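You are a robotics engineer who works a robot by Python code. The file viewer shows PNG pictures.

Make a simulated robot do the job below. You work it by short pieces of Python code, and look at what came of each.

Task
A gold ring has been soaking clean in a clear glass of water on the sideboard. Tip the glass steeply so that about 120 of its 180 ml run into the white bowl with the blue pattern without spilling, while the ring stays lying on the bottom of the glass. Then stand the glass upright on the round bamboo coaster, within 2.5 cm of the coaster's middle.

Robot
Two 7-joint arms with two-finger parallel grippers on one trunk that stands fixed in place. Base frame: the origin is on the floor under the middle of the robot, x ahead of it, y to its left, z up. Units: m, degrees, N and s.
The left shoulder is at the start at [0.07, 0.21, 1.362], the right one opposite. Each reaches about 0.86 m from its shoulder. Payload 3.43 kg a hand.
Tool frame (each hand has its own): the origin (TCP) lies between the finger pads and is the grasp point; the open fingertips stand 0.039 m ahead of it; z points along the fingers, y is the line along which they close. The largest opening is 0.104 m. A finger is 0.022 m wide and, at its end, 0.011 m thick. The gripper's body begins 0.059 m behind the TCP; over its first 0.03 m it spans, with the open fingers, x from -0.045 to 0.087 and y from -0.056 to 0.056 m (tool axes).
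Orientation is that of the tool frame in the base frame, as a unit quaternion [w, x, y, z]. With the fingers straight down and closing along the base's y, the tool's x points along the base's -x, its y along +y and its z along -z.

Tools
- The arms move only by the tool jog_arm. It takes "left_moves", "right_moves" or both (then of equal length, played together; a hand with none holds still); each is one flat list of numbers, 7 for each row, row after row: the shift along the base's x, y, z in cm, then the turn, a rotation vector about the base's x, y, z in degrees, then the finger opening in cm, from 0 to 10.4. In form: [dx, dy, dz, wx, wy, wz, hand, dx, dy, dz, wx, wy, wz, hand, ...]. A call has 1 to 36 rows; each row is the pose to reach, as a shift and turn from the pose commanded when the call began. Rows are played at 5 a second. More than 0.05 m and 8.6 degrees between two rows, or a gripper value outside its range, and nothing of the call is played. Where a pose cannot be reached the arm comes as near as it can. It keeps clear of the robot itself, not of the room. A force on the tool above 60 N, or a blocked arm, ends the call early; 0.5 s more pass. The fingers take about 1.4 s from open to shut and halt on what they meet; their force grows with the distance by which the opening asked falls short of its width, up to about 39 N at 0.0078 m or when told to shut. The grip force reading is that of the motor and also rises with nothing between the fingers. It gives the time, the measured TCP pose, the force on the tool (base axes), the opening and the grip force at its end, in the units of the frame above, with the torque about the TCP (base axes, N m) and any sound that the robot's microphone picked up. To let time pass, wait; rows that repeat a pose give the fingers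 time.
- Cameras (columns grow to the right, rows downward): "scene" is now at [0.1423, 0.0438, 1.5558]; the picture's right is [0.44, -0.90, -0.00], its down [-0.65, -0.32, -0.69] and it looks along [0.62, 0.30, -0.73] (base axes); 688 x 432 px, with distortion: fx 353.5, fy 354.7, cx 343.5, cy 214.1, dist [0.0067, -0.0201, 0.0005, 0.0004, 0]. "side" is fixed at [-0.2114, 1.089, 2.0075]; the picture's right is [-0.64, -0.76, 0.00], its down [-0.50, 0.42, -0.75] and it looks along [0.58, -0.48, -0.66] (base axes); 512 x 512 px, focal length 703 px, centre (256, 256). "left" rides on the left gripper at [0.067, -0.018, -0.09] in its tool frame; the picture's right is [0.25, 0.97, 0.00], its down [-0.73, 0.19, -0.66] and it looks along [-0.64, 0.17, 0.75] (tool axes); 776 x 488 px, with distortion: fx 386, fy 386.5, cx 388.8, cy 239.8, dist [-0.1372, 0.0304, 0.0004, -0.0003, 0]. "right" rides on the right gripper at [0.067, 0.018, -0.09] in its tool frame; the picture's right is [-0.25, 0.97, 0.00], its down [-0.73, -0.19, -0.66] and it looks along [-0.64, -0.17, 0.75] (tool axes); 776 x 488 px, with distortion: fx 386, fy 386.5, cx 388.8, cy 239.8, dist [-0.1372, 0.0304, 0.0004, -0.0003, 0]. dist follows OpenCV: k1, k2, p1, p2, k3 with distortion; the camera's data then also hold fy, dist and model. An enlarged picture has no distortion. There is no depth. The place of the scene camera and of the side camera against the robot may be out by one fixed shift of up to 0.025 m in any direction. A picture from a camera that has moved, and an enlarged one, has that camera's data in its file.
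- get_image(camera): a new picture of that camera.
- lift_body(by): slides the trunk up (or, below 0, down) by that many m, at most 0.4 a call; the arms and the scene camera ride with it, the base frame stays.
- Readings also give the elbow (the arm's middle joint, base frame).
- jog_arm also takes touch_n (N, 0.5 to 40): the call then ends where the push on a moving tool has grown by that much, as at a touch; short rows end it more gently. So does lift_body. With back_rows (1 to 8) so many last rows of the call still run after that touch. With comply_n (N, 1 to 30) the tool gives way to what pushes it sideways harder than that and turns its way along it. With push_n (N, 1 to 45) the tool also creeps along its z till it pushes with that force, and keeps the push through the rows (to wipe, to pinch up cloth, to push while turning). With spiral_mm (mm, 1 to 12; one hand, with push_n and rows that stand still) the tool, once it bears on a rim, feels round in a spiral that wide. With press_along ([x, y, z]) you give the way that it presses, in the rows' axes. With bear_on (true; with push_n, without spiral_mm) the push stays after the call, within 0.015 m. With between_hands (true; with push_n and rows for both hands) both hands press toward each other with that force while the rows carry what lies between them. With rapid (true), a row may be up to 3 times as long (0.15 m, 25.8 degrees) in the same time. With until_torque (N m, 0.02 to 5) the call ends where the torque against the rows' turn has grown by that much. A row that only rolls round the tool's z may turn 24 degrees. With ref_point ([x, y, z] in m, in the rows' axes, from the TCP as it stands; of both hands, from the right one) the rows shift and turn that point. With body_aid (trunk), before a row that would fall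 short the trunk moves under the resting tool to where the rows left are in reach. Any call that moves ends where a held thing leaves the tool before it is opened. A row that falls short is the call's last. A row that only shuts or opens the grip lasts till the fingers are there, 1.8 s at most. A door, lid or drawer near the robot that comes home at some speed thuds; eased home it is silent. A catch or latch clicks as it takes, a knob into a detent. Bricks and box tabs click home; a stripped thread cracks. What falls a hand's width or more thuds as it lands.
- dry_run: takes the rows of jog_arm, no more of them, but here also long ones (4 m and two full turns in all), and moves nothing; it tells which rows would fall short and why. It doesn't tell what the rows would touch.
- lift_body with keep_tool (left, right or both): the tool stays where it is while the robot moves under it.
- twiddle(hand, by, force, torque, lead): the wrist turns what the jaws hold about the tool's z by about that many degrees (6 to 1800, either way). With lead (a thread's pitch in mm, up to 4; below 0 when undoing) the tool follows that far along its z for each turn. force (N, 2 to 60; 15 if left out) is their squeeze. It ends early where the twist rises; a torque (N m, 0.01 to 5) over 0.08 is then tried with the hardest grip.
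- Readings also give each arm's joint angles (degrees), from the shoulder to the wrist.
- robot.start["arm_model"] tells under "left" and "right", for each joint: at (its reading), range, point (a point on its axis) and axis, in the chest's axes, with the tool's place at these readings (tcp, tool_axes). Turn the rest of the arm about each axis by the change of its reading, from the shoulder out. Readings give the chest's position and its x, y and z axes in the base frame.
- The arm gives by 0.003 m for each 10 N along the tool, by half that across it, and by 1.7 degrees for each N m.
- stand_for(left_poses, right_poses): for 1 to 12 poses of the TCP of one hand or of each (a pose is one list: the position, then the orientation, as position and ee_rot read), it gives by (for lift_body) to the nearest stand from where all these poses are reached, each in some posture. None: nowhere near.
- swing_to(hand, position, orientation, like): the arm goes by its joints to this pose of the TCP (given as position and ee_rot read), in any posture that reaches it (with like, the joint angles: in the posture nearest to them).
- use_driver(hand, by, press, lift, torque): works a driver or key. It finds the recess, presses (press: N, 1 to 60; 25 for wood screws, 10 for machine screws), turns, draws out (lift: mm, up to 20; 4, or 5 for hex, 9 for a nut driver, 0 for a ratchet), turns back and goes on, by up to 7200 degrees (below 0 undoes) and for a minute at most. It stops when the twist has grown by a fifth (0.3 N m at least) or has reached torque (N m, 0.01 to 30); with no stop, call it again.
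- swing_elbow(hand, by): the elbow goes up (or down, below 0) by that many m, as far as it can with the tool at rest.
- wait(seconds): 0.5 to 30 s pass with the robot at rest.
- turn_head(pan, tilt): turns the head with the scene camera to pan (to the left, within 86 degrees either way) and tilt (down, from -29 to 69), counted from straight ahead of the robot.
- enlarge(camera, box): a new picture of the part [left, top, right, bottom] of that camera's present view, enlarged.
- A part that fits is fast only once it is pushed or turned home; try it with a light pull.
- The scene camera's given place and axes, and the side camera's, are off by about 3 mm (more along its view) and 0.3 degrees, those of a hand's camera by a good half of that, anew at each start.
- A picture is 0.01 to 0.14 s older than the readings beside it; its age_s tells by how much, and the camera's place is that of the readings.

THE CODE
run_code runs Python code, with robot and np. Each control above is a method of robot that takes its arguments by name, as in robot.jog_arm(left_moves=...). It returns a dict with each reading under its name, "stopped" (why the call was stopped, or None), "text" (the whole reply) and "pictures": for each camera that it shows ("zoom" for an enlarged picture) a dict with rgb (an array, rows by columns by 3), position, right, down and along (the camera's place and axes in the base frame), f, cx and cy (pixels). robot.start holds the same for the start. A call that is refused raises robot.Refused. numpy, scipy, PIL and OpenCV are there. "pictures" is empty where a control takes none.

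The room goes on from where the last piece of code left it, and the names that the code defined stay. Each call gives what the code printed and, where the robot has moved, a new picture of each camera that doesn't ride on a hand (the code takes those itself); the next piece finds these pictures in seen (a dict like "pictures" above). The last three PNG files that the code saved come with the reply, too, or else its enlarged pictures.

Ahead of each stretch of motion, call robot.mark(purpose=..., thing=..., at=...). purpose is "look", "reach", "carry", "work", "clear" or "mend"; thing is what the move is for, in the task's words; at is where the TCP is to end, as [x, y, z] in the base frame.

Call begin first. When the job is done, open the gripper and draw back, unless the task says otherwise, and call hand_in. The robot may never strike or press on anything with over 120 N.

Request:
begin()

```text
The code runs in /workdir/runs/start0.
t: 0.0
left_position: [0.281, 0.4323, 1.4125]
left_ee_rot: [-0.002, 0.0, 1.0, 0.0]
left_wrist_force: [-0.1, -0.3, 0.4]
left_ft_torque: [0.04, -0.01, 0.01]
left_width: 0.104
left_grasp_force: 0.0
left_joint angles: [13.6, 144.3, 2.1, 114.1, -80.9, 55.5, 113.0]
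left_elbow: [0.0321, 0.4159, 1.6516]
right_position: [0.5421, -0.2086, 1.2929]
right_ee_rot: [-0.001, 0.0, 1.0, 0.0]
right_wrist_force: [0.8, -0.5, -0.3]
right_ft_torque: [0.01, -0.02, -0.02]
right_width: 0.1041
right_grasp_force: 0.1
right_joint angles: [128.6, 25.4, -118.4, 85.3, -83.7, 34.9, 143.1]
right_elbow: [0.3401, -0.342, 1.5608]
trunk travel left (down, up): [-0.857, 0.083]
chest position: [0.0039, 0.0005, 1.3619]
chest axes: [[1.0, 0.0, -0.0029], [0.0, 1.0, -0.0008], [0.0029, 0.0008, 1.0]]
head pan, tilt: [25.9, 46.3]
at 0 s; pictures: scene, side
```

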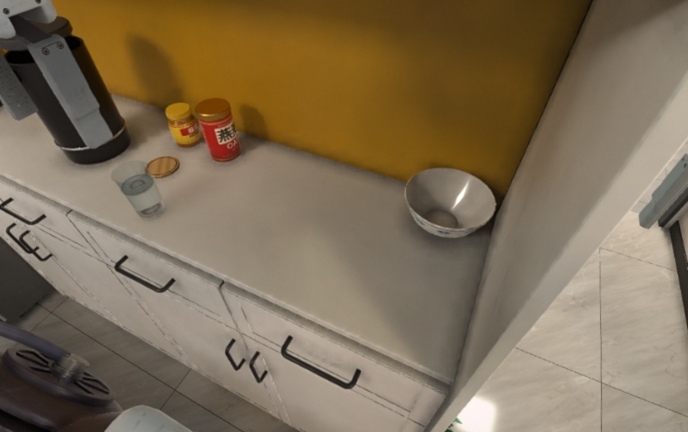

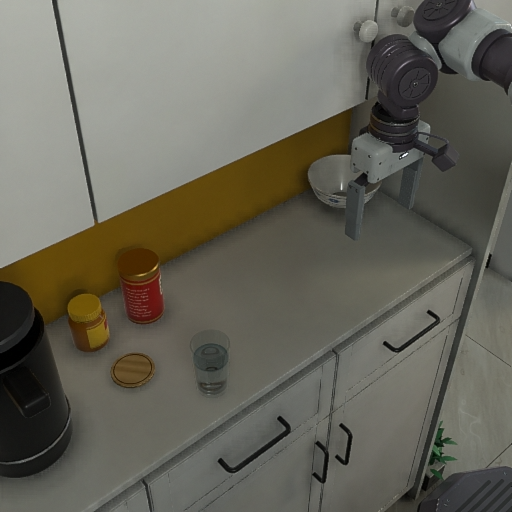

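```python
import json
for k,v in robot.start.items():
    if k not in ('pictures','text'): print(k, v)
for k,p in robot.start['pictures'].items():
    print(k,{a:b for a,b in p.items() if a!='rgb'})
from PIL import Image
z1=robot.enlarge(camera='scene',box=[95,140,195,230])
z2=robot.enlarge(camera='side',box=[170,320,255,405])
z3=robot.enlarge(camera='scene',box=[390,150,510,250])
for z in (z1,z2,z3):
    print({a:b for a,b in z['pictures']['zoom'].items() if a!='rgb'}, z['pictures']['zoom']['rgb'].shape)
```

```text
stopped None
t 0.0
left_position [0.281, 0.4323, 1.4125]
left_ee_rot [-0.002, 0.0, 1.0, 0.0]
left_wrist_force [-0.1, -0.3, 0.4]
left_ft_torque [0.04, -0.01, 0.01]
left_width 0.104
left_grasp_force 0.0
left_joint angles [13.6, 144.3, 2.1, 114.1, -80.9, 55.5, 113.0]
left_elbow [0.0321, 0.4159, 1.6516]
right_position [0.5421, -0.2086, 1.2929]
right_ee_rot [-0.001, 0.0, 1.0, 0.0]
right_wrist_force [0.8, -0.5, -0.3]
right_ft_torque [0.01, -0.02, -0.02]
right_width 0.1041
right_grasp_force 0.1
right_joint angles [128.6, 25.4, -118.4, 85.3, -83.7, 34.9, 143.1]
right_elbow [0.3401, -0.342, 1.5608]
trunk travel left (down, up) [-0.857, 0.083]
chest position [0.0039, 0.0005, 1.3619]
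chest axes [[1.0, 0.0, -0.0029], [0.0, 1.0, -0.0008], [0.0029, 0.0008, 1.0]]
head pan, tilt [25.9, 46.3]
arm_model {'left': {'at': [13.64, 144.27, 2.1, 114.06, -80.91, 55.54, 112.96], 'range': [[-66.0, 170.0], [-23.0, 147.0], [-147.0, 147.0], [2.0, 144.0], [-84.0, 84.0], [-115.0, 115.0], [-172.0, 172.0]], 'point': [[0.066, 0.1378, 0.0005], [0.066, 0.2085, 0.0006], [0.0454, 0.2706, 0.0846], [0.0264, 0.4147, 0.2886], [0.2473, 0.3713, 0.2947], [0.2719, 0.4289, 0.252], [0.2722, 0.4289, 0.197]], 'axis': [[0.0, -1.0, -0.0008], [0.9711, -0.0002, 0.2387], [0.1938, -0.5833, -0.7888], [0.1748, 0.8117, -0.5573], [-0.2166, -0.5204, -0.826], [-0.9208, 0.39, -0.0042], [-0.0049, -0.0007, 1.0]], 'slides': [False, False, False, False, False, False, False], 'tcp': [0.2729, 0.429, 0.0525], 'tool_axes': [[-1.0, 0.0, -0.0049], [-0.0001, 1.0, 0.0007], [0.0049, 0.0007, -1.0]]}, 'right': {'at': [128.63, 25.36, -118.36, 85.26, -83.7, 34.9, 143.08], 'range': [[-66.0, 170.0], [-23.0, 147.0], [-147.0, 147.0], [2.0, 144.0], [-84.0, 84.0], [-115.0, 115.0], [-172.0, 172.0]], 'point': [[0.066, -0.1399, 0.0003], [0.066, -0.2106, 0.0003], [0.141, -0.2563, 0.0606], [0.334, -0.3387, 0.1972], [0.4983, -0.1847, 0.1954], [0.5333, -0.2107, 0.1334], [0.5335, -0.2107, 0.0784]], 'axis': [[0.0, -1.0, -0.0008], [0.6265, 0.0006, -0.7794], [0.7043, -0.4288, 0.5658], [-0.3928, 0.4286, 0.8137], [0.653, -0.493, 0.5749], [0.6006, 0.7996, 0.0036], [0.0049, 0.0008, -1.0]], 'slides': [False, False, False, False, False, False, False], 'tcp': [0.5342, -0.2106, -0.0661], 'tool_axes': [[-1.0, -0.0001, -0.0049], [-0.0001, 1.0, 0.0008], [0.0049, 0.0008, -1.0]]}}
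scene {'position': array([0.1423, 0.0438, 1.5558]), 'right': array([ 4.362e-01, -8.999e-01, -6.000e-04]), 'down': array([-0.6529, -0.316 , -0.6884]), 'along': array([ 0.6193,  0.3007, -0.7253]), 'f': 353.5, 'cx': 343.5, 'cy': 214.1, 'fy': 354.7, 'dist': array([ 0.0067, -0.0201,  0.0005,  0.0004,  0.    ]), 'model': 'radial', 'age_s': 0.025}
right {'position': array([ 0.4751, -0.1911,  1.3832]), 'right': array([ 0.2542,  0.9671, -0.0014]), 'down': array([ 0.7286, -0.1906,  0.6579]), 'along': array([ 0.636 , -0.1682, -0.7531]), 'f': 386.0, 'cx': 388.8, 'cy': 239.8, 'fy': 386.5, 'dist': array([-0.1372,  0.0304,  0.0004, -0.0003,  0.    ]), 'model': 'radial', 'age_s': 0.023}
left {'position': array([0.2146, 0.4146, 1.502 ]), 'right': array([-0.2524,  0.9676, -0.0018]), 'down': array([0.7298, 0.1917, 0.6563]), 'along': array([ 0.6353,  0.1644, -0.7545]), 'f': 386.0, 'cx': 388.8, 'cy': 239.8, 'fy': 386.5, 'dist': array([-0.1372,  0.0304,  0.0004, -0.0003,  0.    ]), 'model': 'radial', 'age_s': 0.036}
side {'position': array([-0.2114,  1.089 ,  2.0075]), 'right': array([-0.6441, -0.7649,  0.    ]), 'down': array([-0.5037,  0.4241, -0.7526]), 'along': array([ 0.5757, -0.4848, -0.6585]), 'f': 703.4, 'cx': 256.0, 'cy': 256.0, 'age_s': 0.05}
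{'position': array([0.1423, 0.0438, 1.5558]), 'right': array([ 4.362e-01, -8.999e-01, -6.000e-04]), 'down': array([-0.6529, -0.316 , -0.6884]), 'along': array([ 0.6193,  0.3007, -0.7253]), 'f': 1700.7, 'cx': 1300.9, 'cy': 356.8, 'age_s': 0.025} (433, 688, 3)
{'position': array([-0.2114,  1.089 ,  2.0075]), 'right': array([-0.6441, -0.7649,  0.    ]), 'down': array([-0.5037,  0.4241, -0.7526]), 'along': array([ 0.5757, -0.4848, -0.6585]), 'f': 4236.7, 'cx': 518.0, 'cy': -385.5, 'age_s': 0.05} (512, 512, 3)
{'position': array([0.1423, 0.0438, 1.5558]), 'right': array([ 4.362e-01, -8.999e-01, -6.000e-04]), 'down': array([-0.6529, -0.316 , -0.6884]), 'along': array([ 0.6193,  0.3007, -0.7253]), 'f': 1536.5, 'cx': -118.7, 'cy': 277.6, 'age_s': 0.025} (433, 688, 3)
at 0 s; pictures: 002_zoom.png, 003_zoom.png, 004_zoom.png
```

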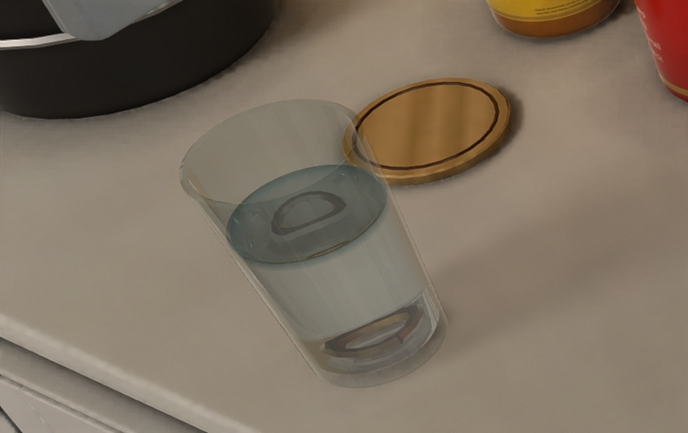

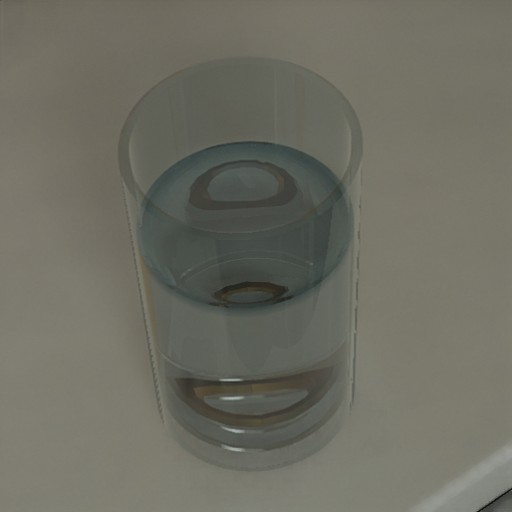

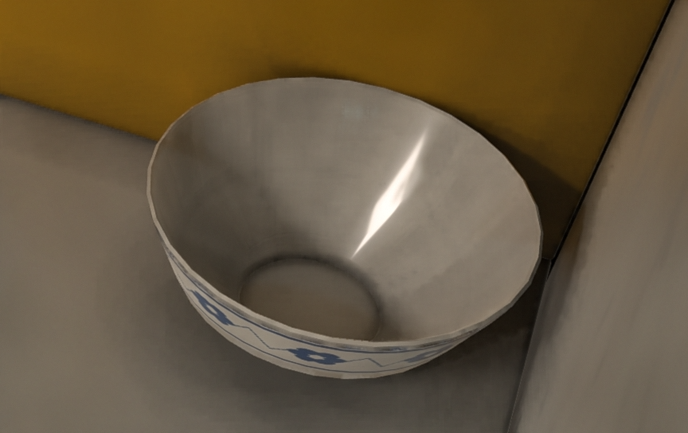

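```python
Z={'s_glass':z1['pictures']['zoom'],'d_glass':z2['pictures']['zoom'],'s_bowl':z3['pictures']['zoom']}
P0=robot.start['pictures']
Image.fromarray(P0['left']['rgb']).save('l.png')
Image.fromarray(P0['right']['rgb']).save('r.png')
Image.fromarray(P0['scene']['rgb']).resize((1376,864),Image.LANCZOS).save('s.png')
```

```text
at 0 s; pictures: l.png, r.png, s.png
```

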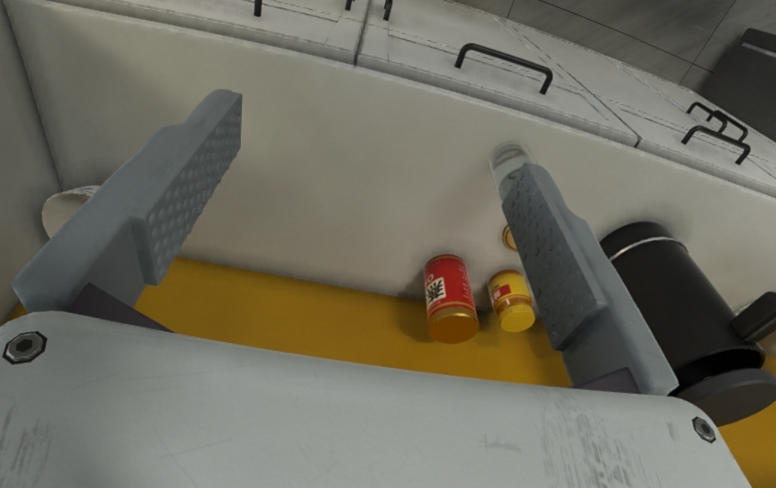

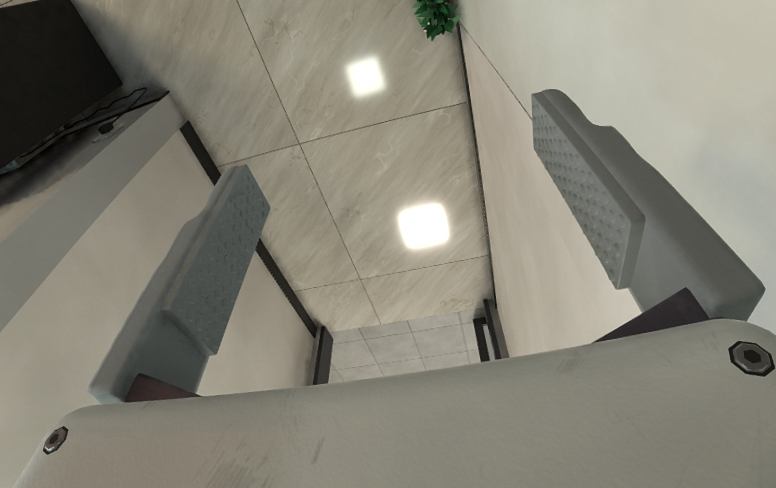

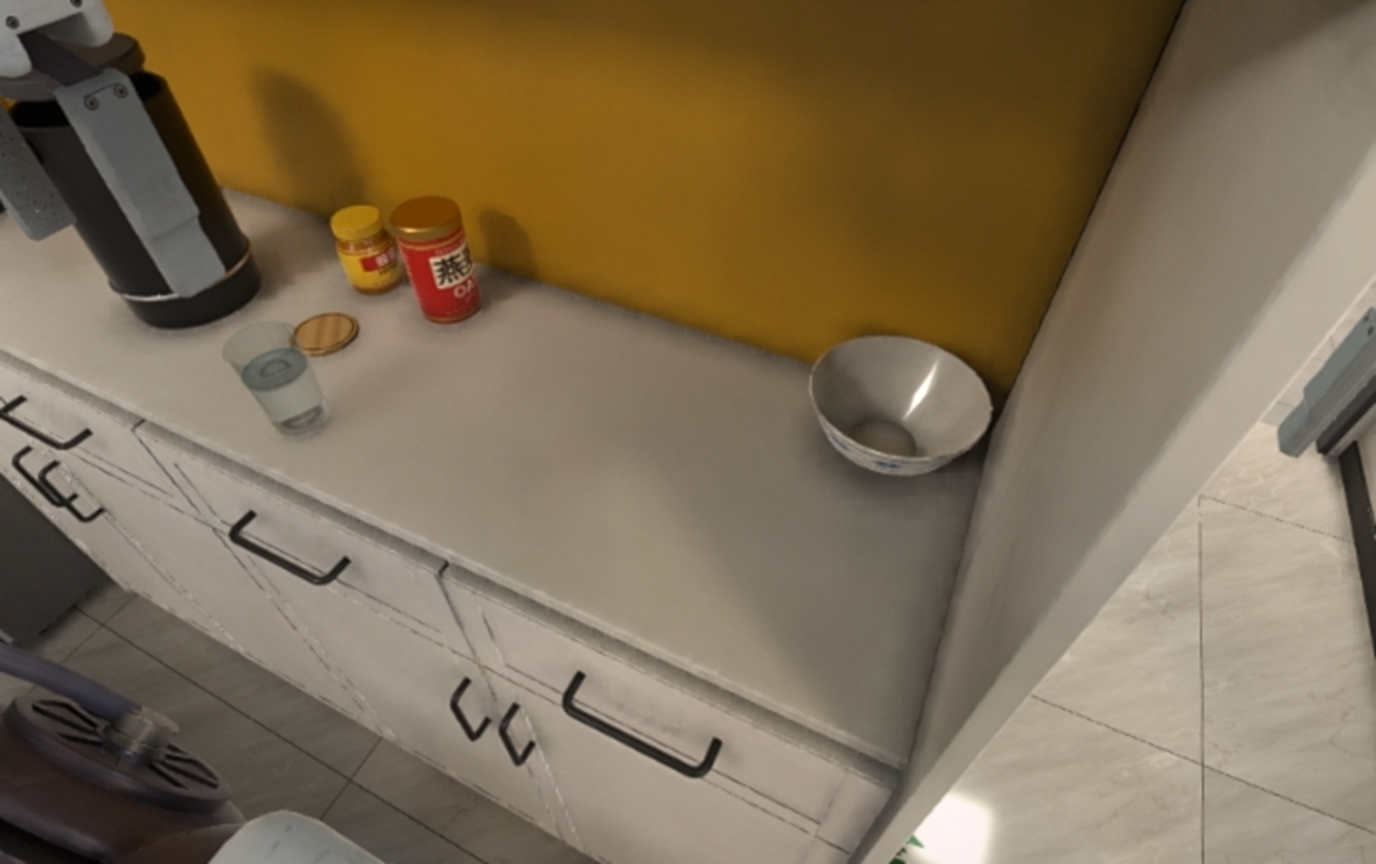

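```python
import cv2
def ray(p,u,v):
    fy=p.get('fy',p['f'])
    if 'dist' in p and p['dist'] is not None:
        K=np.array([[p['f'],0,p['cx']],[0,fy,p['cy']],[0,0,1]])
        x,y=cv2.undistortPointsIter(np.array([[[u,v]]],float),K,np.array(p['dist'],float),None,None,(cv2.TERM_CRITERIA_COUNT|cv2.TERM_CRITERIA_EPS,50,1e-9))[0,0]
    else:
        x,y=(u-p['cx'])/p['f'],(v-p['cy'])/fy
    d=np.array(p['right'])*x+np.array(p['down'])*y+np.array(p['along'])
    return np.array(p['position'],float),d/np.linalg.norm(d)
def proj(p,X,off=0):
    X=np.atleast_2d(X)-np.array(p['position'])-off
    z=X@np.array(p['along']); x=X@np.array(p['right'])/z; y=X@np.array(p['down'])/z
    if 'dist' in p and p['dist'] is not None:
        k1,k2,p1,p2,k3=p['dist']; r2=x*x+y*y; s=1+k1*r2+k2*r2*r2+k3*r2**3
        x,y=x*s+2*p1*x*y+p2*(r2+2*x*x), y*s+p1*(r2+2*y*y)+2*p2*x*y
    return np.stack([x*p['f']+p['cx'],y*p.get('fy',p['f'])+p['cy']],1)
def tri(rs):
    A=np.zeros((3,3));b=np.zeros(3)
    for o,d in rs:
        M=np.eye(3)-np.outer(d,d);A+=M;b+=M@o
    X=np.linalg.solve(A,b)
    return X,[round(float(np.linalg.norm(np.cross(X-o,d))),4) for o,d in rs]
def onz(p,u,v,z):
    o,d=ray(p,u,v);return o+d*(z-o[2])/d[2]
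def zoom(cam,box): return robot.enlarge(camera=cam,box=box)['pictures']['zoom']
Z['l1']=zoom('left',[410,130,570,350])
Z['s1']=zoom('scene',[100,85,260,230])
Z['d1']=zoom('side',[55,235,245,410])
```

```text
at 0 s; pictures: 005_zoom.png, 006_zoom.png, 007_zoom.png
```

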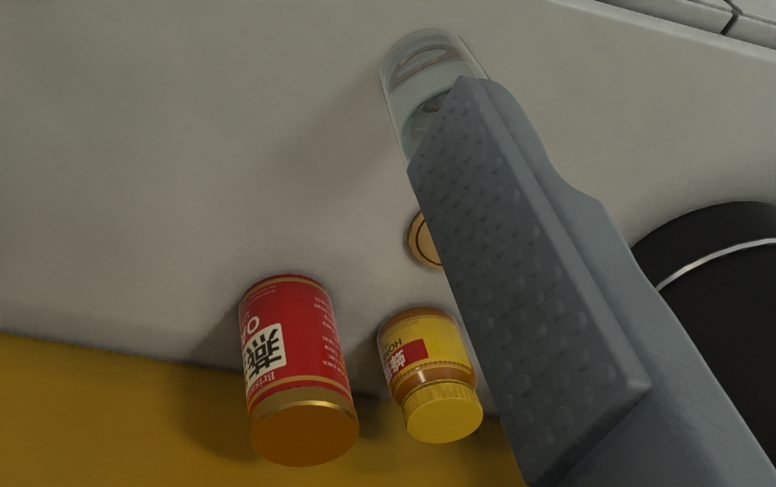

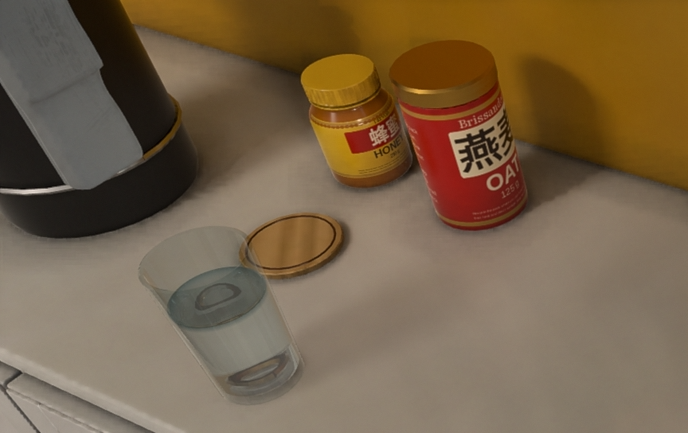

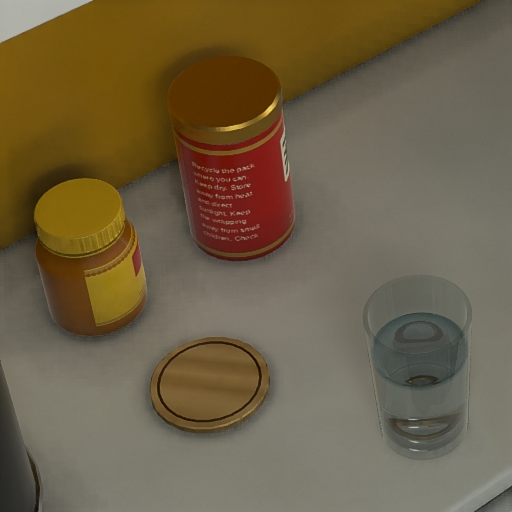

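```python
Z['l2']=zoom('left',[340,20,660,165])
Z['s2']=zoom('scene',[60,195,240,310])
Z['d2']=zoom('side',[135,335,350,510])
```

```text
at 0 s; pictures: 008_zoom.png, 009_zoom.png, 010_zoom.png
```

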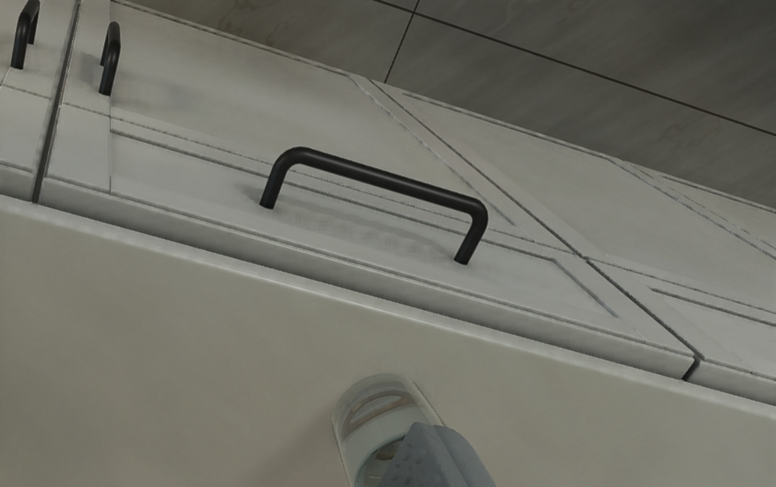

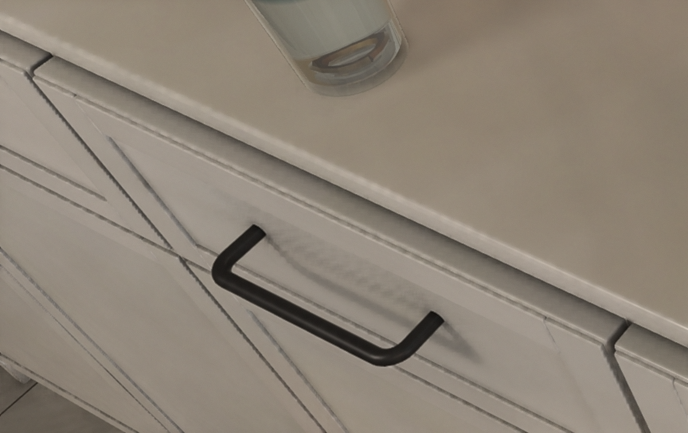

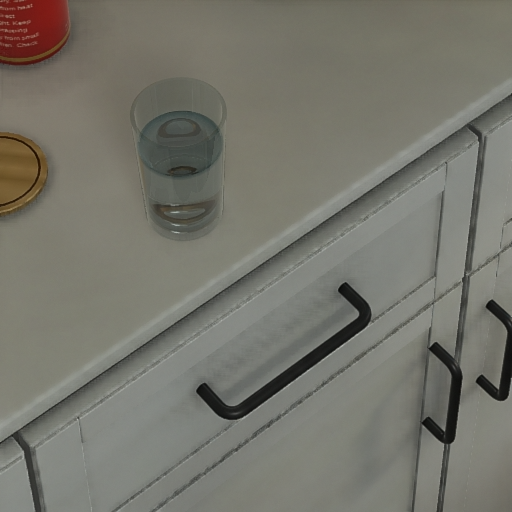

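```python
L={
'oatlid':[('l1',304,435),('s1',443,66),('d1',224,92)],
'honeylid':[('l1',444,420),('s1',338,72),('d1',78,208)],
'hL':[('l2',461,260),('s2',257,232),('d2',203,390)],
'hR':[('l2',267,205),('s2',436,319),('d2',345,289)],
'gapL':[('l2',697,360),('s2',31,73),('d2',26,450)],
'gapR':[('l2',39,177),('s2',609,346),('d2',482,137)],
}
for k,v in L.items():
    rs=[ray(Z[a],b,c) for a,b,c in v]
    print(k,tri(rs)); print('  ls',tri(rs[:2]),'ld',tri([rs[0],rs[2]]),'sd',tri(rs[1:]))
from scipy.optimize import least_squares
names=list(L)
def res(x):
    off={'l':np.zeros(3),'s':x[:3],'d':x[3:6]}
    r=[]
    for i,k in enumerate(names):
        X=x[6+3*i:9+3*i]
        for a,u,v in L[k]:
            o,d=ray(Z[a],u,v)
            r+=list(np.cross(X-o-off[a[0]],d)/0.001)
    r+=list(x[:6]/0.012)
    return r
x0=np.concatenate([np.zeros(6)]+[tri([ray(Z[a],b,c) for a,b,c in L[k]])[0] for k in names])
s=least_squares(res,x0)
print(s.x[:6].round(4),s.cost); print(s.x[6:].reshape(-1,3).round(4))
print(np.sqrt(np.diag(np.linalg.inv(s.jac.T@s.jac))).round(4))
```

```text
oatlid (array([0.66915354, 0.63264957, 1.14365412]), [0.0045, 0.0037, 0.0028])
  ls (array([0.68288339, 0.64447813, 1.13152563]), [0.001, 0.001]) ld (array([0.66346847, 0.63397412, 1.14997295]), [0.0015, 0.0015]) sd (array([0.67069126, 0.63000731, 1.14226902]), [0.0019, 0.0019])
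honeylid (array([0.6674208 , 0.7522639 , 1.10958141]), [0.0047, 0.004, 0.0031])
  ls (array([0.68393575, 0.77070285, 1.09360027]), [0.0005, 0.0005]) ld (array([0.66240459, 0.75289109, 1.11558001]), [0.002, 0.002]) sd (array([0.66977009, 0.74997358, 1.10786272]), [0.0021, 0.0021])
hL (array([0.35607559, 0.69103091, 0.92102202]), [0.0056, 0.004, 0.0038])
  ls (array([0.35884785, 0.70247748, 0.90439943]), [0.0031, 0.0031]) ld (array([0.35279634, 0.69226689, 0.92924131]), [0.003, 0.003]) sd (array([0.35924523, 0.68898397, 0.91872765]), [0.002, 0.002])
hR (array([0.35662699, 0.5510332 , 0.91979274]), [0.0055, 0.0035, 0.0035])
  ls (array([0.35857687, 0.55724368, 0.90680734]), [0.0031, 0.0031]) ld (array([0.35276841, 0.55342168, 0.92913875]), [0.0027, 0.0027]) sd (array([0.35949048, 0.54873337, 0.91835594]), [0.0016, 0.0016])
gapL (array([0.35792114, 0.83579324, 0.99198941]), [0.0061, 0.0052, 0.0046])
  ls (array([0.36323618, 0.86053629, 0.96797991]), [0.003, 0.003]) ld (array([0.354951  , 0.83628358, 0.99981523]), [0.0034, 0.0034]) sd (array([0.36160295, 0.8339814 , 0.98865706]), [0.003, 0.003])
gapR (array([0.35840616, 0.40580122, 0.98974324]), [0.0044, 0.0021, 0.0034])
  ls (array([0.35862522, 0.40737298, 0.98373784]), [0.0026, 0.0026]) ld (array([0.35482896, 0.40907386, 0.99785553]), [0.0028, 0.0028]) sd (array([0.36071944, 0.4043292 , 0.98947536]), [0.0015, 0.0015])
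[-0.0061  0.007   0.0072 -0.0059 -0.0023  0.0002] 2.4559444383249533
[[0.6582 0.6318 1.152 ]
 [0.6574 0.7505 1.1176]
 [0.3497 0.6906 0.9301]
 [0.35   0.5519 0.9296]
 [0.3518 0.8343 0.9997]
 [0.3514 0.4083 0.9999]]
[0.0014 0.0046 0.0017 0.0052 0.008  0.0061 0.0055 0.0028 0.0045 0.0054
 0.0041 0.0048 0.0019 0.0035 0.0071 0.0019 0.0019 0.0072 0.0019 0.0051
 0.0062 0.0019 0.0008 0.0064]
at 0 s; pictures: none, as the robot has not moved
```

```python
Z['d_bowl']=zoom('side',[295,135,425,250])
Z['d_cab']=zoom('side',[300,0,512,280])
Z['s_grip']=zoom('scene',[0,0,160,160])
```

```text
at 0 s; pictures: 011_zoom.png, 012_zoom.png, 013_zoom.png
```

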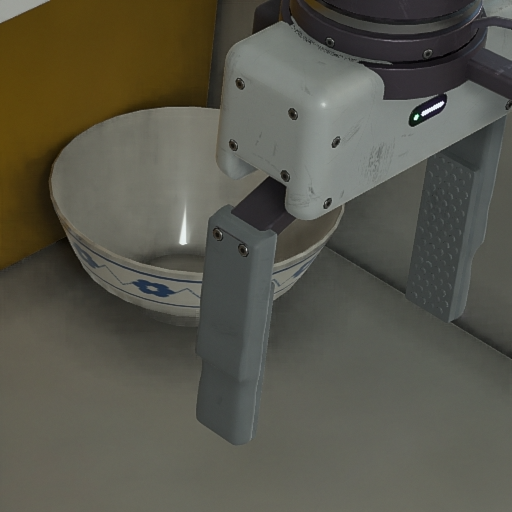

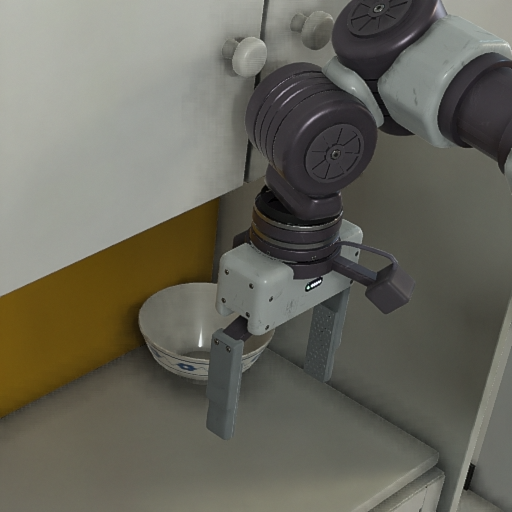

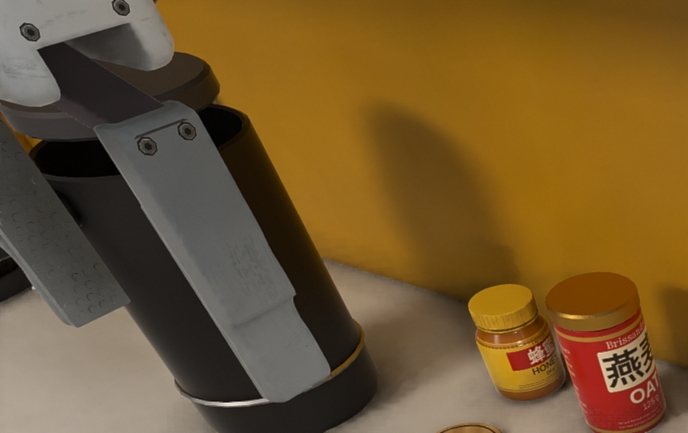

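```python
Z['l_bowl']=zoom('left',[10,150,150,260])
Z['d_coaster']=zoom('side',[95,330,180,415])
Z['s_rgrip']=zoom('scene',[590,140,688,240])
```

```text
at 0 s; pictures: 014_zoom.png, 015_zoom.png, 016_zoom.png
```

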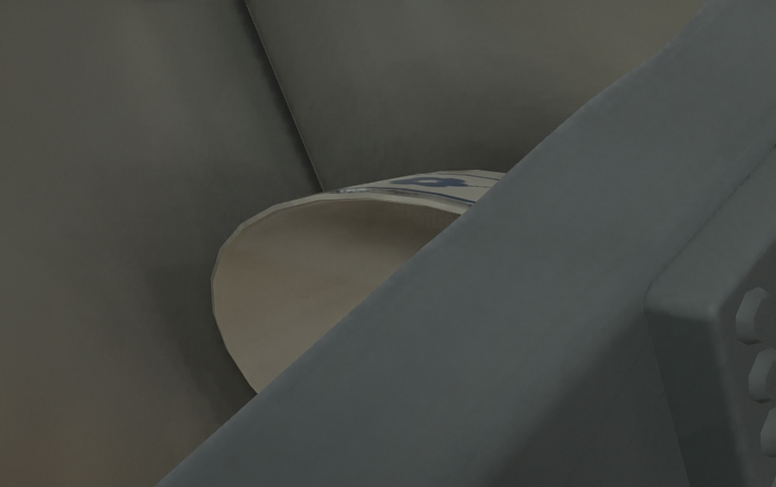

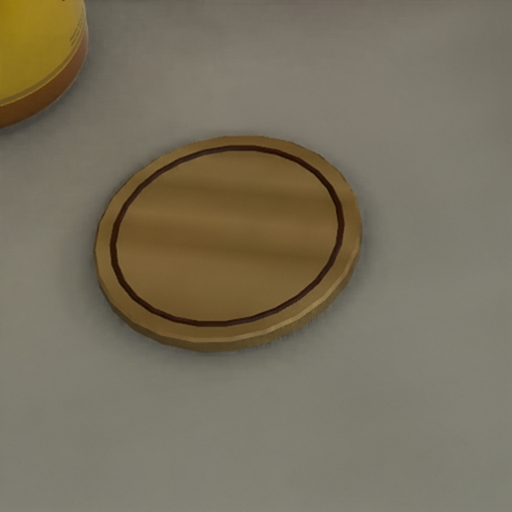

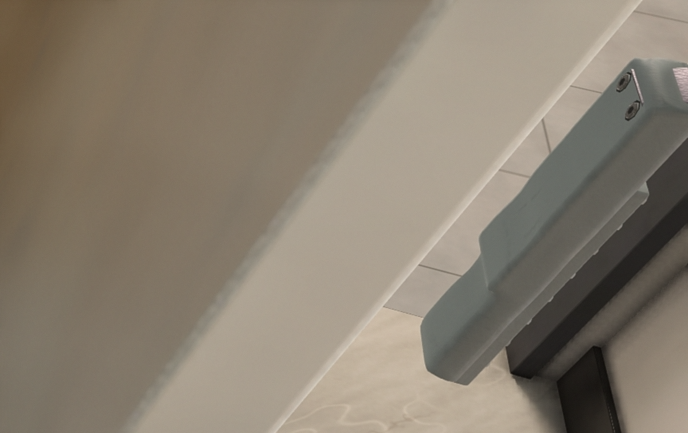

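```python
from PIL import ImageDraw
def overlay(p,curves,name,off=0,scale=2):
    im=Image.fromarray(p['rgb']).resize((p['rgb'].shape[1]*scale,p['rgb'].shape[0]*scale),Image.BICUBIC)
    d=ImageDraw.Draw(im)
    for c in curves:
        col='lime'
        if isinstance(c,tuple): c,col=c
        uv=(proj(p,np.array(c),off)+0.5)*scale-0.5
        if len(uv)>1: d.line([tuple(x) for x in uv],fill=col,width=1)
        else: d.ellipse([uv[0,0]-2,uv[0,1]-2,uv[0,0]+2,uv[0,1]+2],outline=col)
    im.save(name)
def tips(P):
    out=[]
    for sg in (1,-1):
        out.append([np.array(P)+[a,sg*b,-0.039] for a,b in [(-.011,.052),(.011,.052),(.011,.063),(-.011,.063),(-.011,.052)]])
    return out
PL=robot.start['left_position'];PR=robot.start['right_position']
offs={'s':s.x[:3],'d':s.x[3:6],'l':np.zeros(3)}
overlay(Z['d_bowl'],tips(PL)+[(np.array(c)-offs['d'],'red') for c in tips(PL)],'a.png')
overlay(Z['s_grip'],tips(PL)+[(np.array(c)-offs['s'],'red') for c in tips(PL)],'b.png')
overlay(Z['s_rgrip'],tips(PR)+[(np.array(c)-offs['s'],'red') for c in tips(PR)],'c.png')
```

```text
at 0 s; pictures: a.png, b.png, c.png
```

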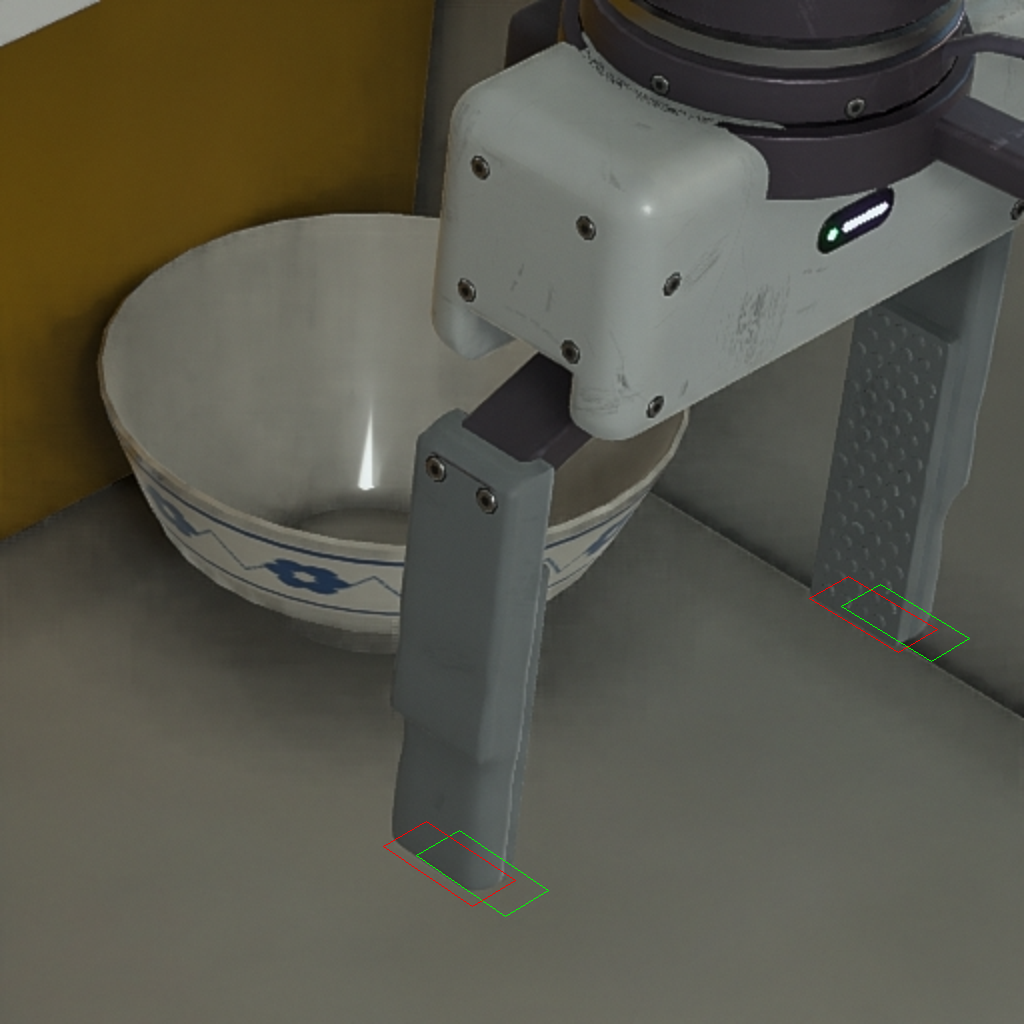

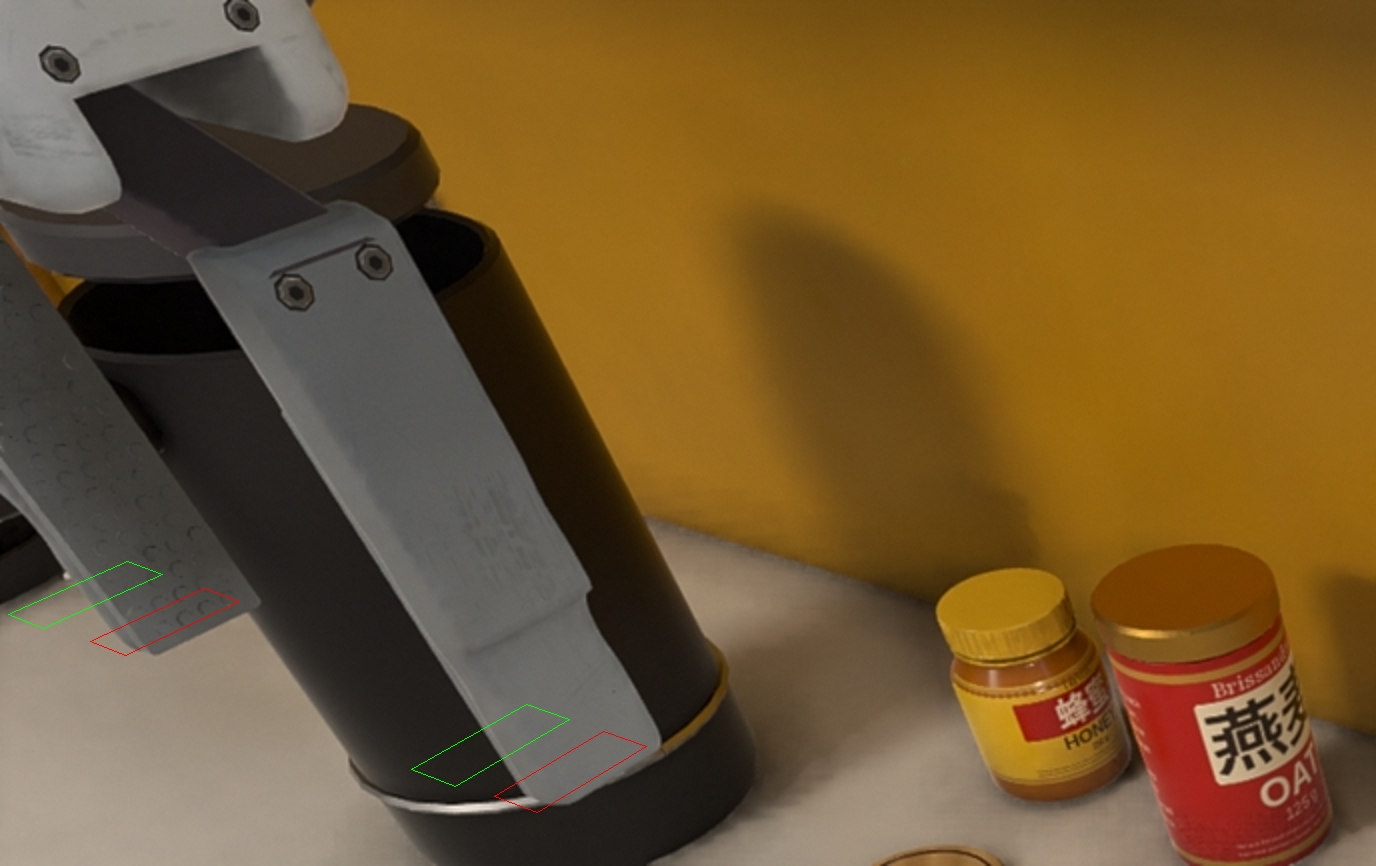

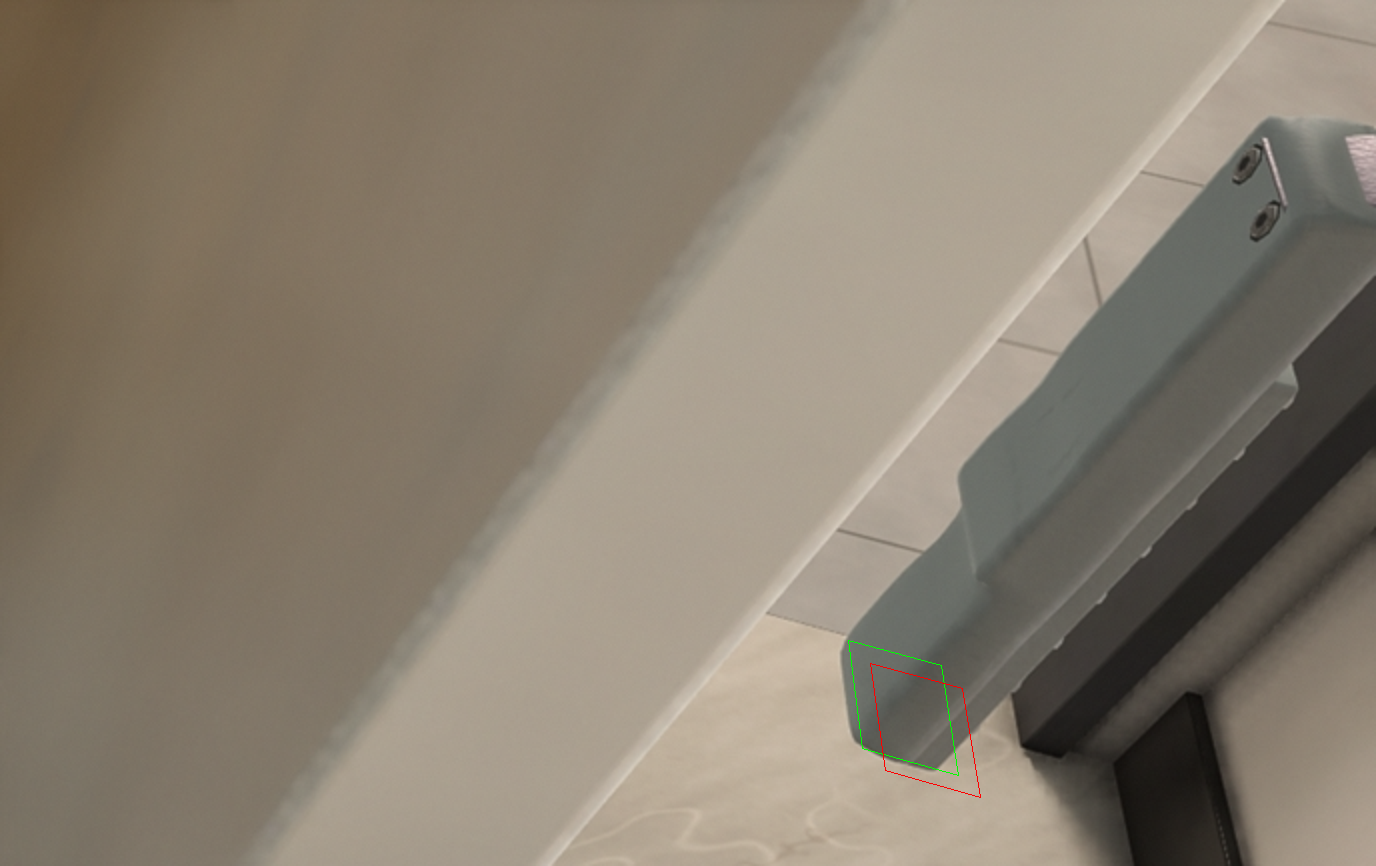

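```python
from scipy.spatial.transform import Rotation as R, Slerp
PL=np.array(PL);PR=np.array(PR)
known=[('d_bowl',406,296,PL+[.0105,-.052,-.039]),('d_bowl',450,321.5,PL+[-.0105,-.052,-.039]),
('s_grip',77.5,327,PL+[-.0105,.052,-.039]),('s_grip',130,302.5,PL+[.0105,.052,-.039]),('s_rgrip',468.5,384.5,PR+[-.0105,.052,-.039])]
C={
'grim':([0.42,0.64,1.14,0.034],{'s_glass':[(180,175),(186,153),(205,133),(235,114),(265,103),(300,98),(330,101),(352,110),(186,192)],
   'd_glass':[(118,150),(124,120),(145,92),(180,69),(240,57),(295,66),(335,88),(356,117),(363,148)]}),
'water':([0.42,0.64,1.1,0.03],{'s_glass':[(226,232),(235,208),(262,185),(300,169),(340,164),(372,173),(387,195),(378,218),(350,241),(310,259),(270,264),(238,255)],
   'd_glass':[(250,141),(200,149),(160,177),(138,225),(300,151),(337,178),(354,222),(245,308),(200,301),(160,274),(300,295),(338,264)]}),
'gbase':([0.42,0.64,1.02,0.028],{'s_glass':[(325,381),(355,388),(390,383),(420,368),(441,347),(448,328)],
   'd_glass':[(172,436),(200,458),(252,472),(300,461),(335,436)],'l2':[(345,395),(362,380),(385,374),(405,377)],'l1':[(385,52),(405,34),(430,27),(450,31)]}),
'bowl':([0.66,0.07,1.1,0.08],{'s_bowl':[(147,190),(157,143),(198,102),(270,79),(350,81),(430,103),(490,141),(528,190),(542,240),(530,285),(490,319),(440,338),(380,346),(320,339),(260,320),(200,282),(163,238)],
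    'd_bowl':[(49,182),(58,154),(90,127),(140,109),(190,106),(63,222),(100,252),(150,272),(195,279),(290,263),(325,241),(343,213)],
    'l_bowl':[(211,287),(220,250),(243,222),(280,203),(330,193),(215,325),(237,370)]}),
'coaster':([0.56,0.71,1.02,0.035],{'d_coaster':[(113,250),(127,205),(175,163),(240,148),(300,162),(335,195),(341,230),(322,275),(270,313),(210,324),(155,311),(122,281)],
    's_glass':[(440,83),(480,90),(497,110),(485,136),(450,157),(400,168),(365,159),(354,140),(370,111),(400,92)]}),
}
cn=list(C)
def corr(p,c):
    q=dict(p); Rm=R.from_rotvec(c[3:6]).as_matrix()
    q['position']=np.array(p['position'])+c[:3]
    for k in('right','down','along'): q[k]=Rm@np.array(p[k])
    return q
RAY={}
def cray(a,u,v,cc):
    if (a,u,v) not in RAY: RAY[(a,u,v)]=ray(Z[a],u,v)
    o,d=RAY[(a,u,v)];c=cc[a[0]]
    return o+c[:3],d+np.cross(c[3:],d)
def res(x):
    cc={'s':x[:6],'d':x[6:12],'l':x[12:18]};r=[]
    for i,k in enumerate(names):
        X=x[18+3*i:21+3*i]
        for a,u,v in L[k]:
            o,d=cray(a,u,v,cc); r+=list(np.cross(X-o,d)/0.001)
    for a,u,v,X in known:
        o,d=cray(a,u,v,cc); r+=list(np.cross(X-o,d)/0.001)
    n=18+3*len(names)
    for i,k in enumerate(cn):
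        c=x[n+4*i:n+4*i+4]
        for a,pts in C[k][1].items():
            for u,v in pts:
                o,d=cray(a,u,v,cc);X=o+d*(c[2]-o[2])/d[2]
                r.append((np.linalg.norm(X[:2]-c[:2])-c[3])/0.001)
    r+=list(x[:3]/.012)+list(x[6:9]/.012)+list(x[12:15]/.002)+list(x[3:6]/.005)+list(x[9:12]/.005)+list(x[15:18]/.003)
    return r
x0=np.concatenate([np.zeros(18),s.x[6:]]+[C[k][0] for k in cn])
s2=least_squares(res,x0)
x=s2.x;sd=np.sqrt(np.diag(np.linalg.inv(s2.jac.T@s2.jac)))
print(s2.cost,len(s2.fun));print(x[:18].reshape(3,6).round(4));n=18+3*len(names)
print(x[18:n].reshape(-1,3).round(4))
for i,k in enumerate(cn): print(k,x[n+4*i:n+4*i+4].round(4),sd[n+4*i:n+4*i+4].round(4))
CC={'s':x[:6],'d':x[6:12],'l':x[12:18]}
```

```text
22.141239639085946 206
[[-0.0117  0.0071  0.0104 -0.0011  0.0014 -0.0052]
 [-0.0126  0.0059  0.007  -0.0002  0.0005  0.0014]
 [ 0.0003  0.0005 -0.0013  0.0041  0.002   0.0019]]
[[0.6613 0.6361 1.1485]
 [0.6607 0.7561 1.1137]
 [0.3489 0.6955 0.9258]
 [0.349  0.5556 0.9255]
 [0.3513 0.8406 0.9958]
 [0.3503 0.4108 0.9965]]
grim [0.4278 0.648  1.1301 0.0339] [0.0013 0.0019 0.0017 0.0005]
water [0.4274 0.6475 1.0979 0.0306] [0.0013 0.0019 0.0017 0.0002]
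gbase [0.4277 0.6474 1.021  0.0283] [0.0014 0.0021 0.0023 0.0008]
bowl [0.6674 0.0803 1.0915 0.0865] [0.0023 0.0009 0.0021 0.0004]
coaster [0.5466 0.7374 1.0263 0.0338] [0.0019 0.0026 0.0023 0.0003]
at 0 s; pictures: none, as the robot has not moved
```

```python
ZC={k:corr(p,CC[k[0]]) for k,p in Z.items()}
S=corr(P0['scene'],CC['s']);D=corr(P0['side'],CC['d']);LL=corr(P0['left'],CC['l'])
zt=1.02
print('back wall',onz(S,300,151,zt),onz(S,400,181,zt),onz(D,200,244,zt),onz(D,300,194,zt))
print('side panel',onz(S,490,240,zt),onz(S,453,382,zt),onz(D,472,249,zt))
print('front edge',onz(S,222,277,zt),onz(D,333,346,zt))
print('kettle base',[onz(S,u,v,zt).round(3) for u,v in [(130,142),(115,157),(90,164),(70,160)]],[onz(D,u,v,zt).round(3) for u,v in [(71,435),(55,462),(20,477)]])
# cabinet lower edge in side view
for u,v in [(0,267),(96,224),(200,177),(366,101)]:
    o,d=ray(D,u,v)
    print([ (o+d*(xx-o[0])/d[0]).round(3) for xx in (0.35,0.40,0.45,0.5)])
Z['d_cab2']=zoom('side',[320,0,450,130])
Z['s_top']=zoom('scene',[400,0,688,150])
```

```text
back wall [0.74830654 0.46995229 1.02      ] [0.74894581 0.20085444 1.02      ] [0.75503982 0.43229369 1.02      ] [0.7502865  0.13910823 1.02      ]
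side panel [ 0.65851838 -0.01909569  1.02      ] [ 0.36089186 -0.01688932  1.02      ] [ 0.36196586 -0.01014394  1.02      ]
front edge [0.35943087 0.40590898 1.02      ] [0.35707981 0.41809931 1.02      ]
kettle base [array([0.589, 0.895, 1.02 ]), array([0.527, 0.878, 1.02 ]), array([0.48 , 0.911, 1.02 ]), array([0.469, 0.971, 1.02 ])] [array([0.497, 0.89 , 1.02 ]), array([0.468, 0.935, 1.02 ]), array([0.479, 0.99 , 1.02 ])]
[array([0.35 , 0.953, 1.535]), array([0.4  , 0.94 , 1.493]), array([0.45 , 0.928, 1.451]), array([0.5  , 0.915, 1.409])]
[array([0.35 , 0.841, 1.533]), array([0.4  , 0.819, 1.492]), array([0.45 , 0.797, 1.45 ]), array([0.5  , 0.775, 1.408])]
[array([0.35 , 0.7  , 1.533]), array([0.4  , 0.665, 1.491]), array([0.45 , 0.631, 1.449]), array([0.5  , 0.597, 1.407])]
[array([0.35 , 0.413, 1.532]), array([0.4  , 0.353, 1.49 ]), array([0.45 , 0.294, 1.448]), array([0.5  , 0.235, 1.406])]
at 0 s; pictures: 017_zoom.png, 018_zoom.png
```

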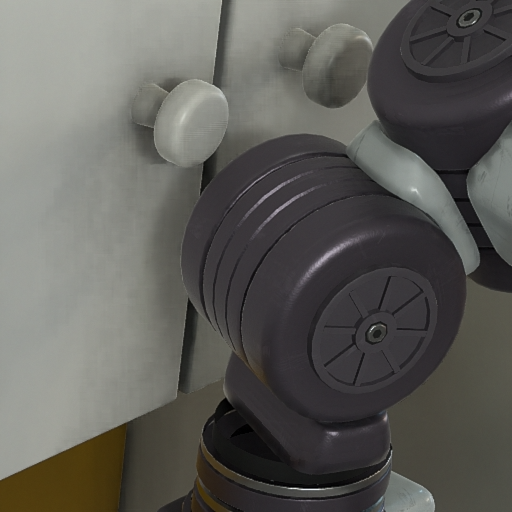

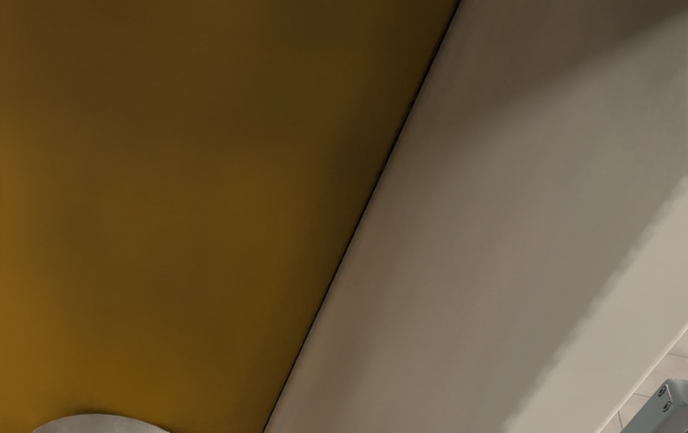

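```python
AM=robot.start['arm_model']['left']
def fk(q,st=robot.start,dz=0):
    Rm=np.eye(3);t=np.zeros(3);pts=[];axs=[]
    for i in range(7):
        p=np.array(AM['point'][i]);a=np.array(AM['axis'][i]);a=a/np.linalg.norm(a)
        pts.append(Rm@p+t);axs.append(Rm@a)
        Ri=R.from_rotvec(a*np.radians(q[i]-AM['at'][i])).as_matrix()
        t=Rm@(p-Ri@p)+t;Rm=Rm@Ri
    tcp=Rm@np.array(AM['tcp'])+t;Rt=Rm@np.array(AM['tool_axes']).T
    Cx=np.array(st['chest axes']).T;cp=np.array(st['chest position'])+[0,0,dz]
    return Cx@tcp+cp,Cx@Rt,np.array(pts)@Cx.T+cp,np.array(axs)@Cx.T
q0=np.array(robot.start['left_joint angles'])
print([a.round(3) for a in fk(q0)])
def Q(w): return R.from_quat([w[1],w[2],w[3],w[0]])
def toQ(r): x=r.as_quat(); return [float(x[3]),float(x[0]),float(x[1]),float(x[2])]
def side_R(az,pitch,up=True):
    a,p=np.radians([az,pitch])
    z=np.array([np.cos(a)*np.cos(p),np.sin(a)*np.cos(p),-np.sin(p)])
    x=np.array([np.cos(a)*np.sin(p),np.sin(a)*np.sin(p),np.cos(p)])*(1 if up else -1)
    return R.from_matrix(np.stack([x,np.cross(z,x),z],1))
def rows(p0,r0,poses):
    out=[]
    for p,r,w in poses:
        out+=list((np.array(p)-p0)*100)+list((r*r0.inv()).as_rotvec(degrees=True))+[w]
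    return [float(v) for v in out]
R0=Q(robot.start['left_ee_rot'])
G=np.array([0.4277,0.6477,1.078])
for up in (True,False):
    Rg=side_R(40,20,up)
    pre=G-0.10*Rg.as_matrix()[:,2]
    r=robot.dry_run(left_moves=rows(PL,R0,[(pre,Rg,10.4),(G,Rg,10.4)]))
    print(r)
```

```text
[array([0.277, 0.43 , 1.413]), array([[-1.   , -0.   ,  0.001],
       [-0.   ,  1.   ,  0.001],
       [-0.001,  0.001, -1.   ]]), array([[0.07 , 0.138, 1.362],
       [0.07 , 0.209, 1.362],
       [0.05 , 0.271, 1.446],
       [0.031, 0.415, 1.65 ],
       [0.252, 0.372, 1.655],
       [0.277, 0.429, 1.613],
       [0.277, 0.429, 1.558]]), array([[-0.   , -1.   ,  0.   ],
       [ 0.972, -0.   ,  0.235],
       [ 0.191, -0.584, -0.789],
       [ 0.173,  0.812, -0.558],
       [-0.22 , -0.52 , -0.825],
       [-0.921,  0.39 , -0.001],
       [-0.001, -0.001,  1.   ]])]
{'stopped': None, 'text': 'left hand would fall short: row 1, 2 (row 1: joint 2, 4 at its end (1 is at the shoulder); short by 0.147 m and 63.0 degrees; another posture of the arm reaches the last pose; with body_aid the robot looks for a place from which the rows are in reach)', 'left hand would fall short': 'row 1, 2 (row 1: joint 2, 4 at its end (1 is at the shoulder); short by 0.147 m and 63.0 degrees; another posture of the arm reaches the last pose; with body_aid the robot looks for a place from which the rows are in reach)', 'pictures': {}}
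{'stopped': None, 'text': 'every row is in reach', 'every row is in reach': '', 'pictures': {}}
at 0 s; pictures: scene, side
```

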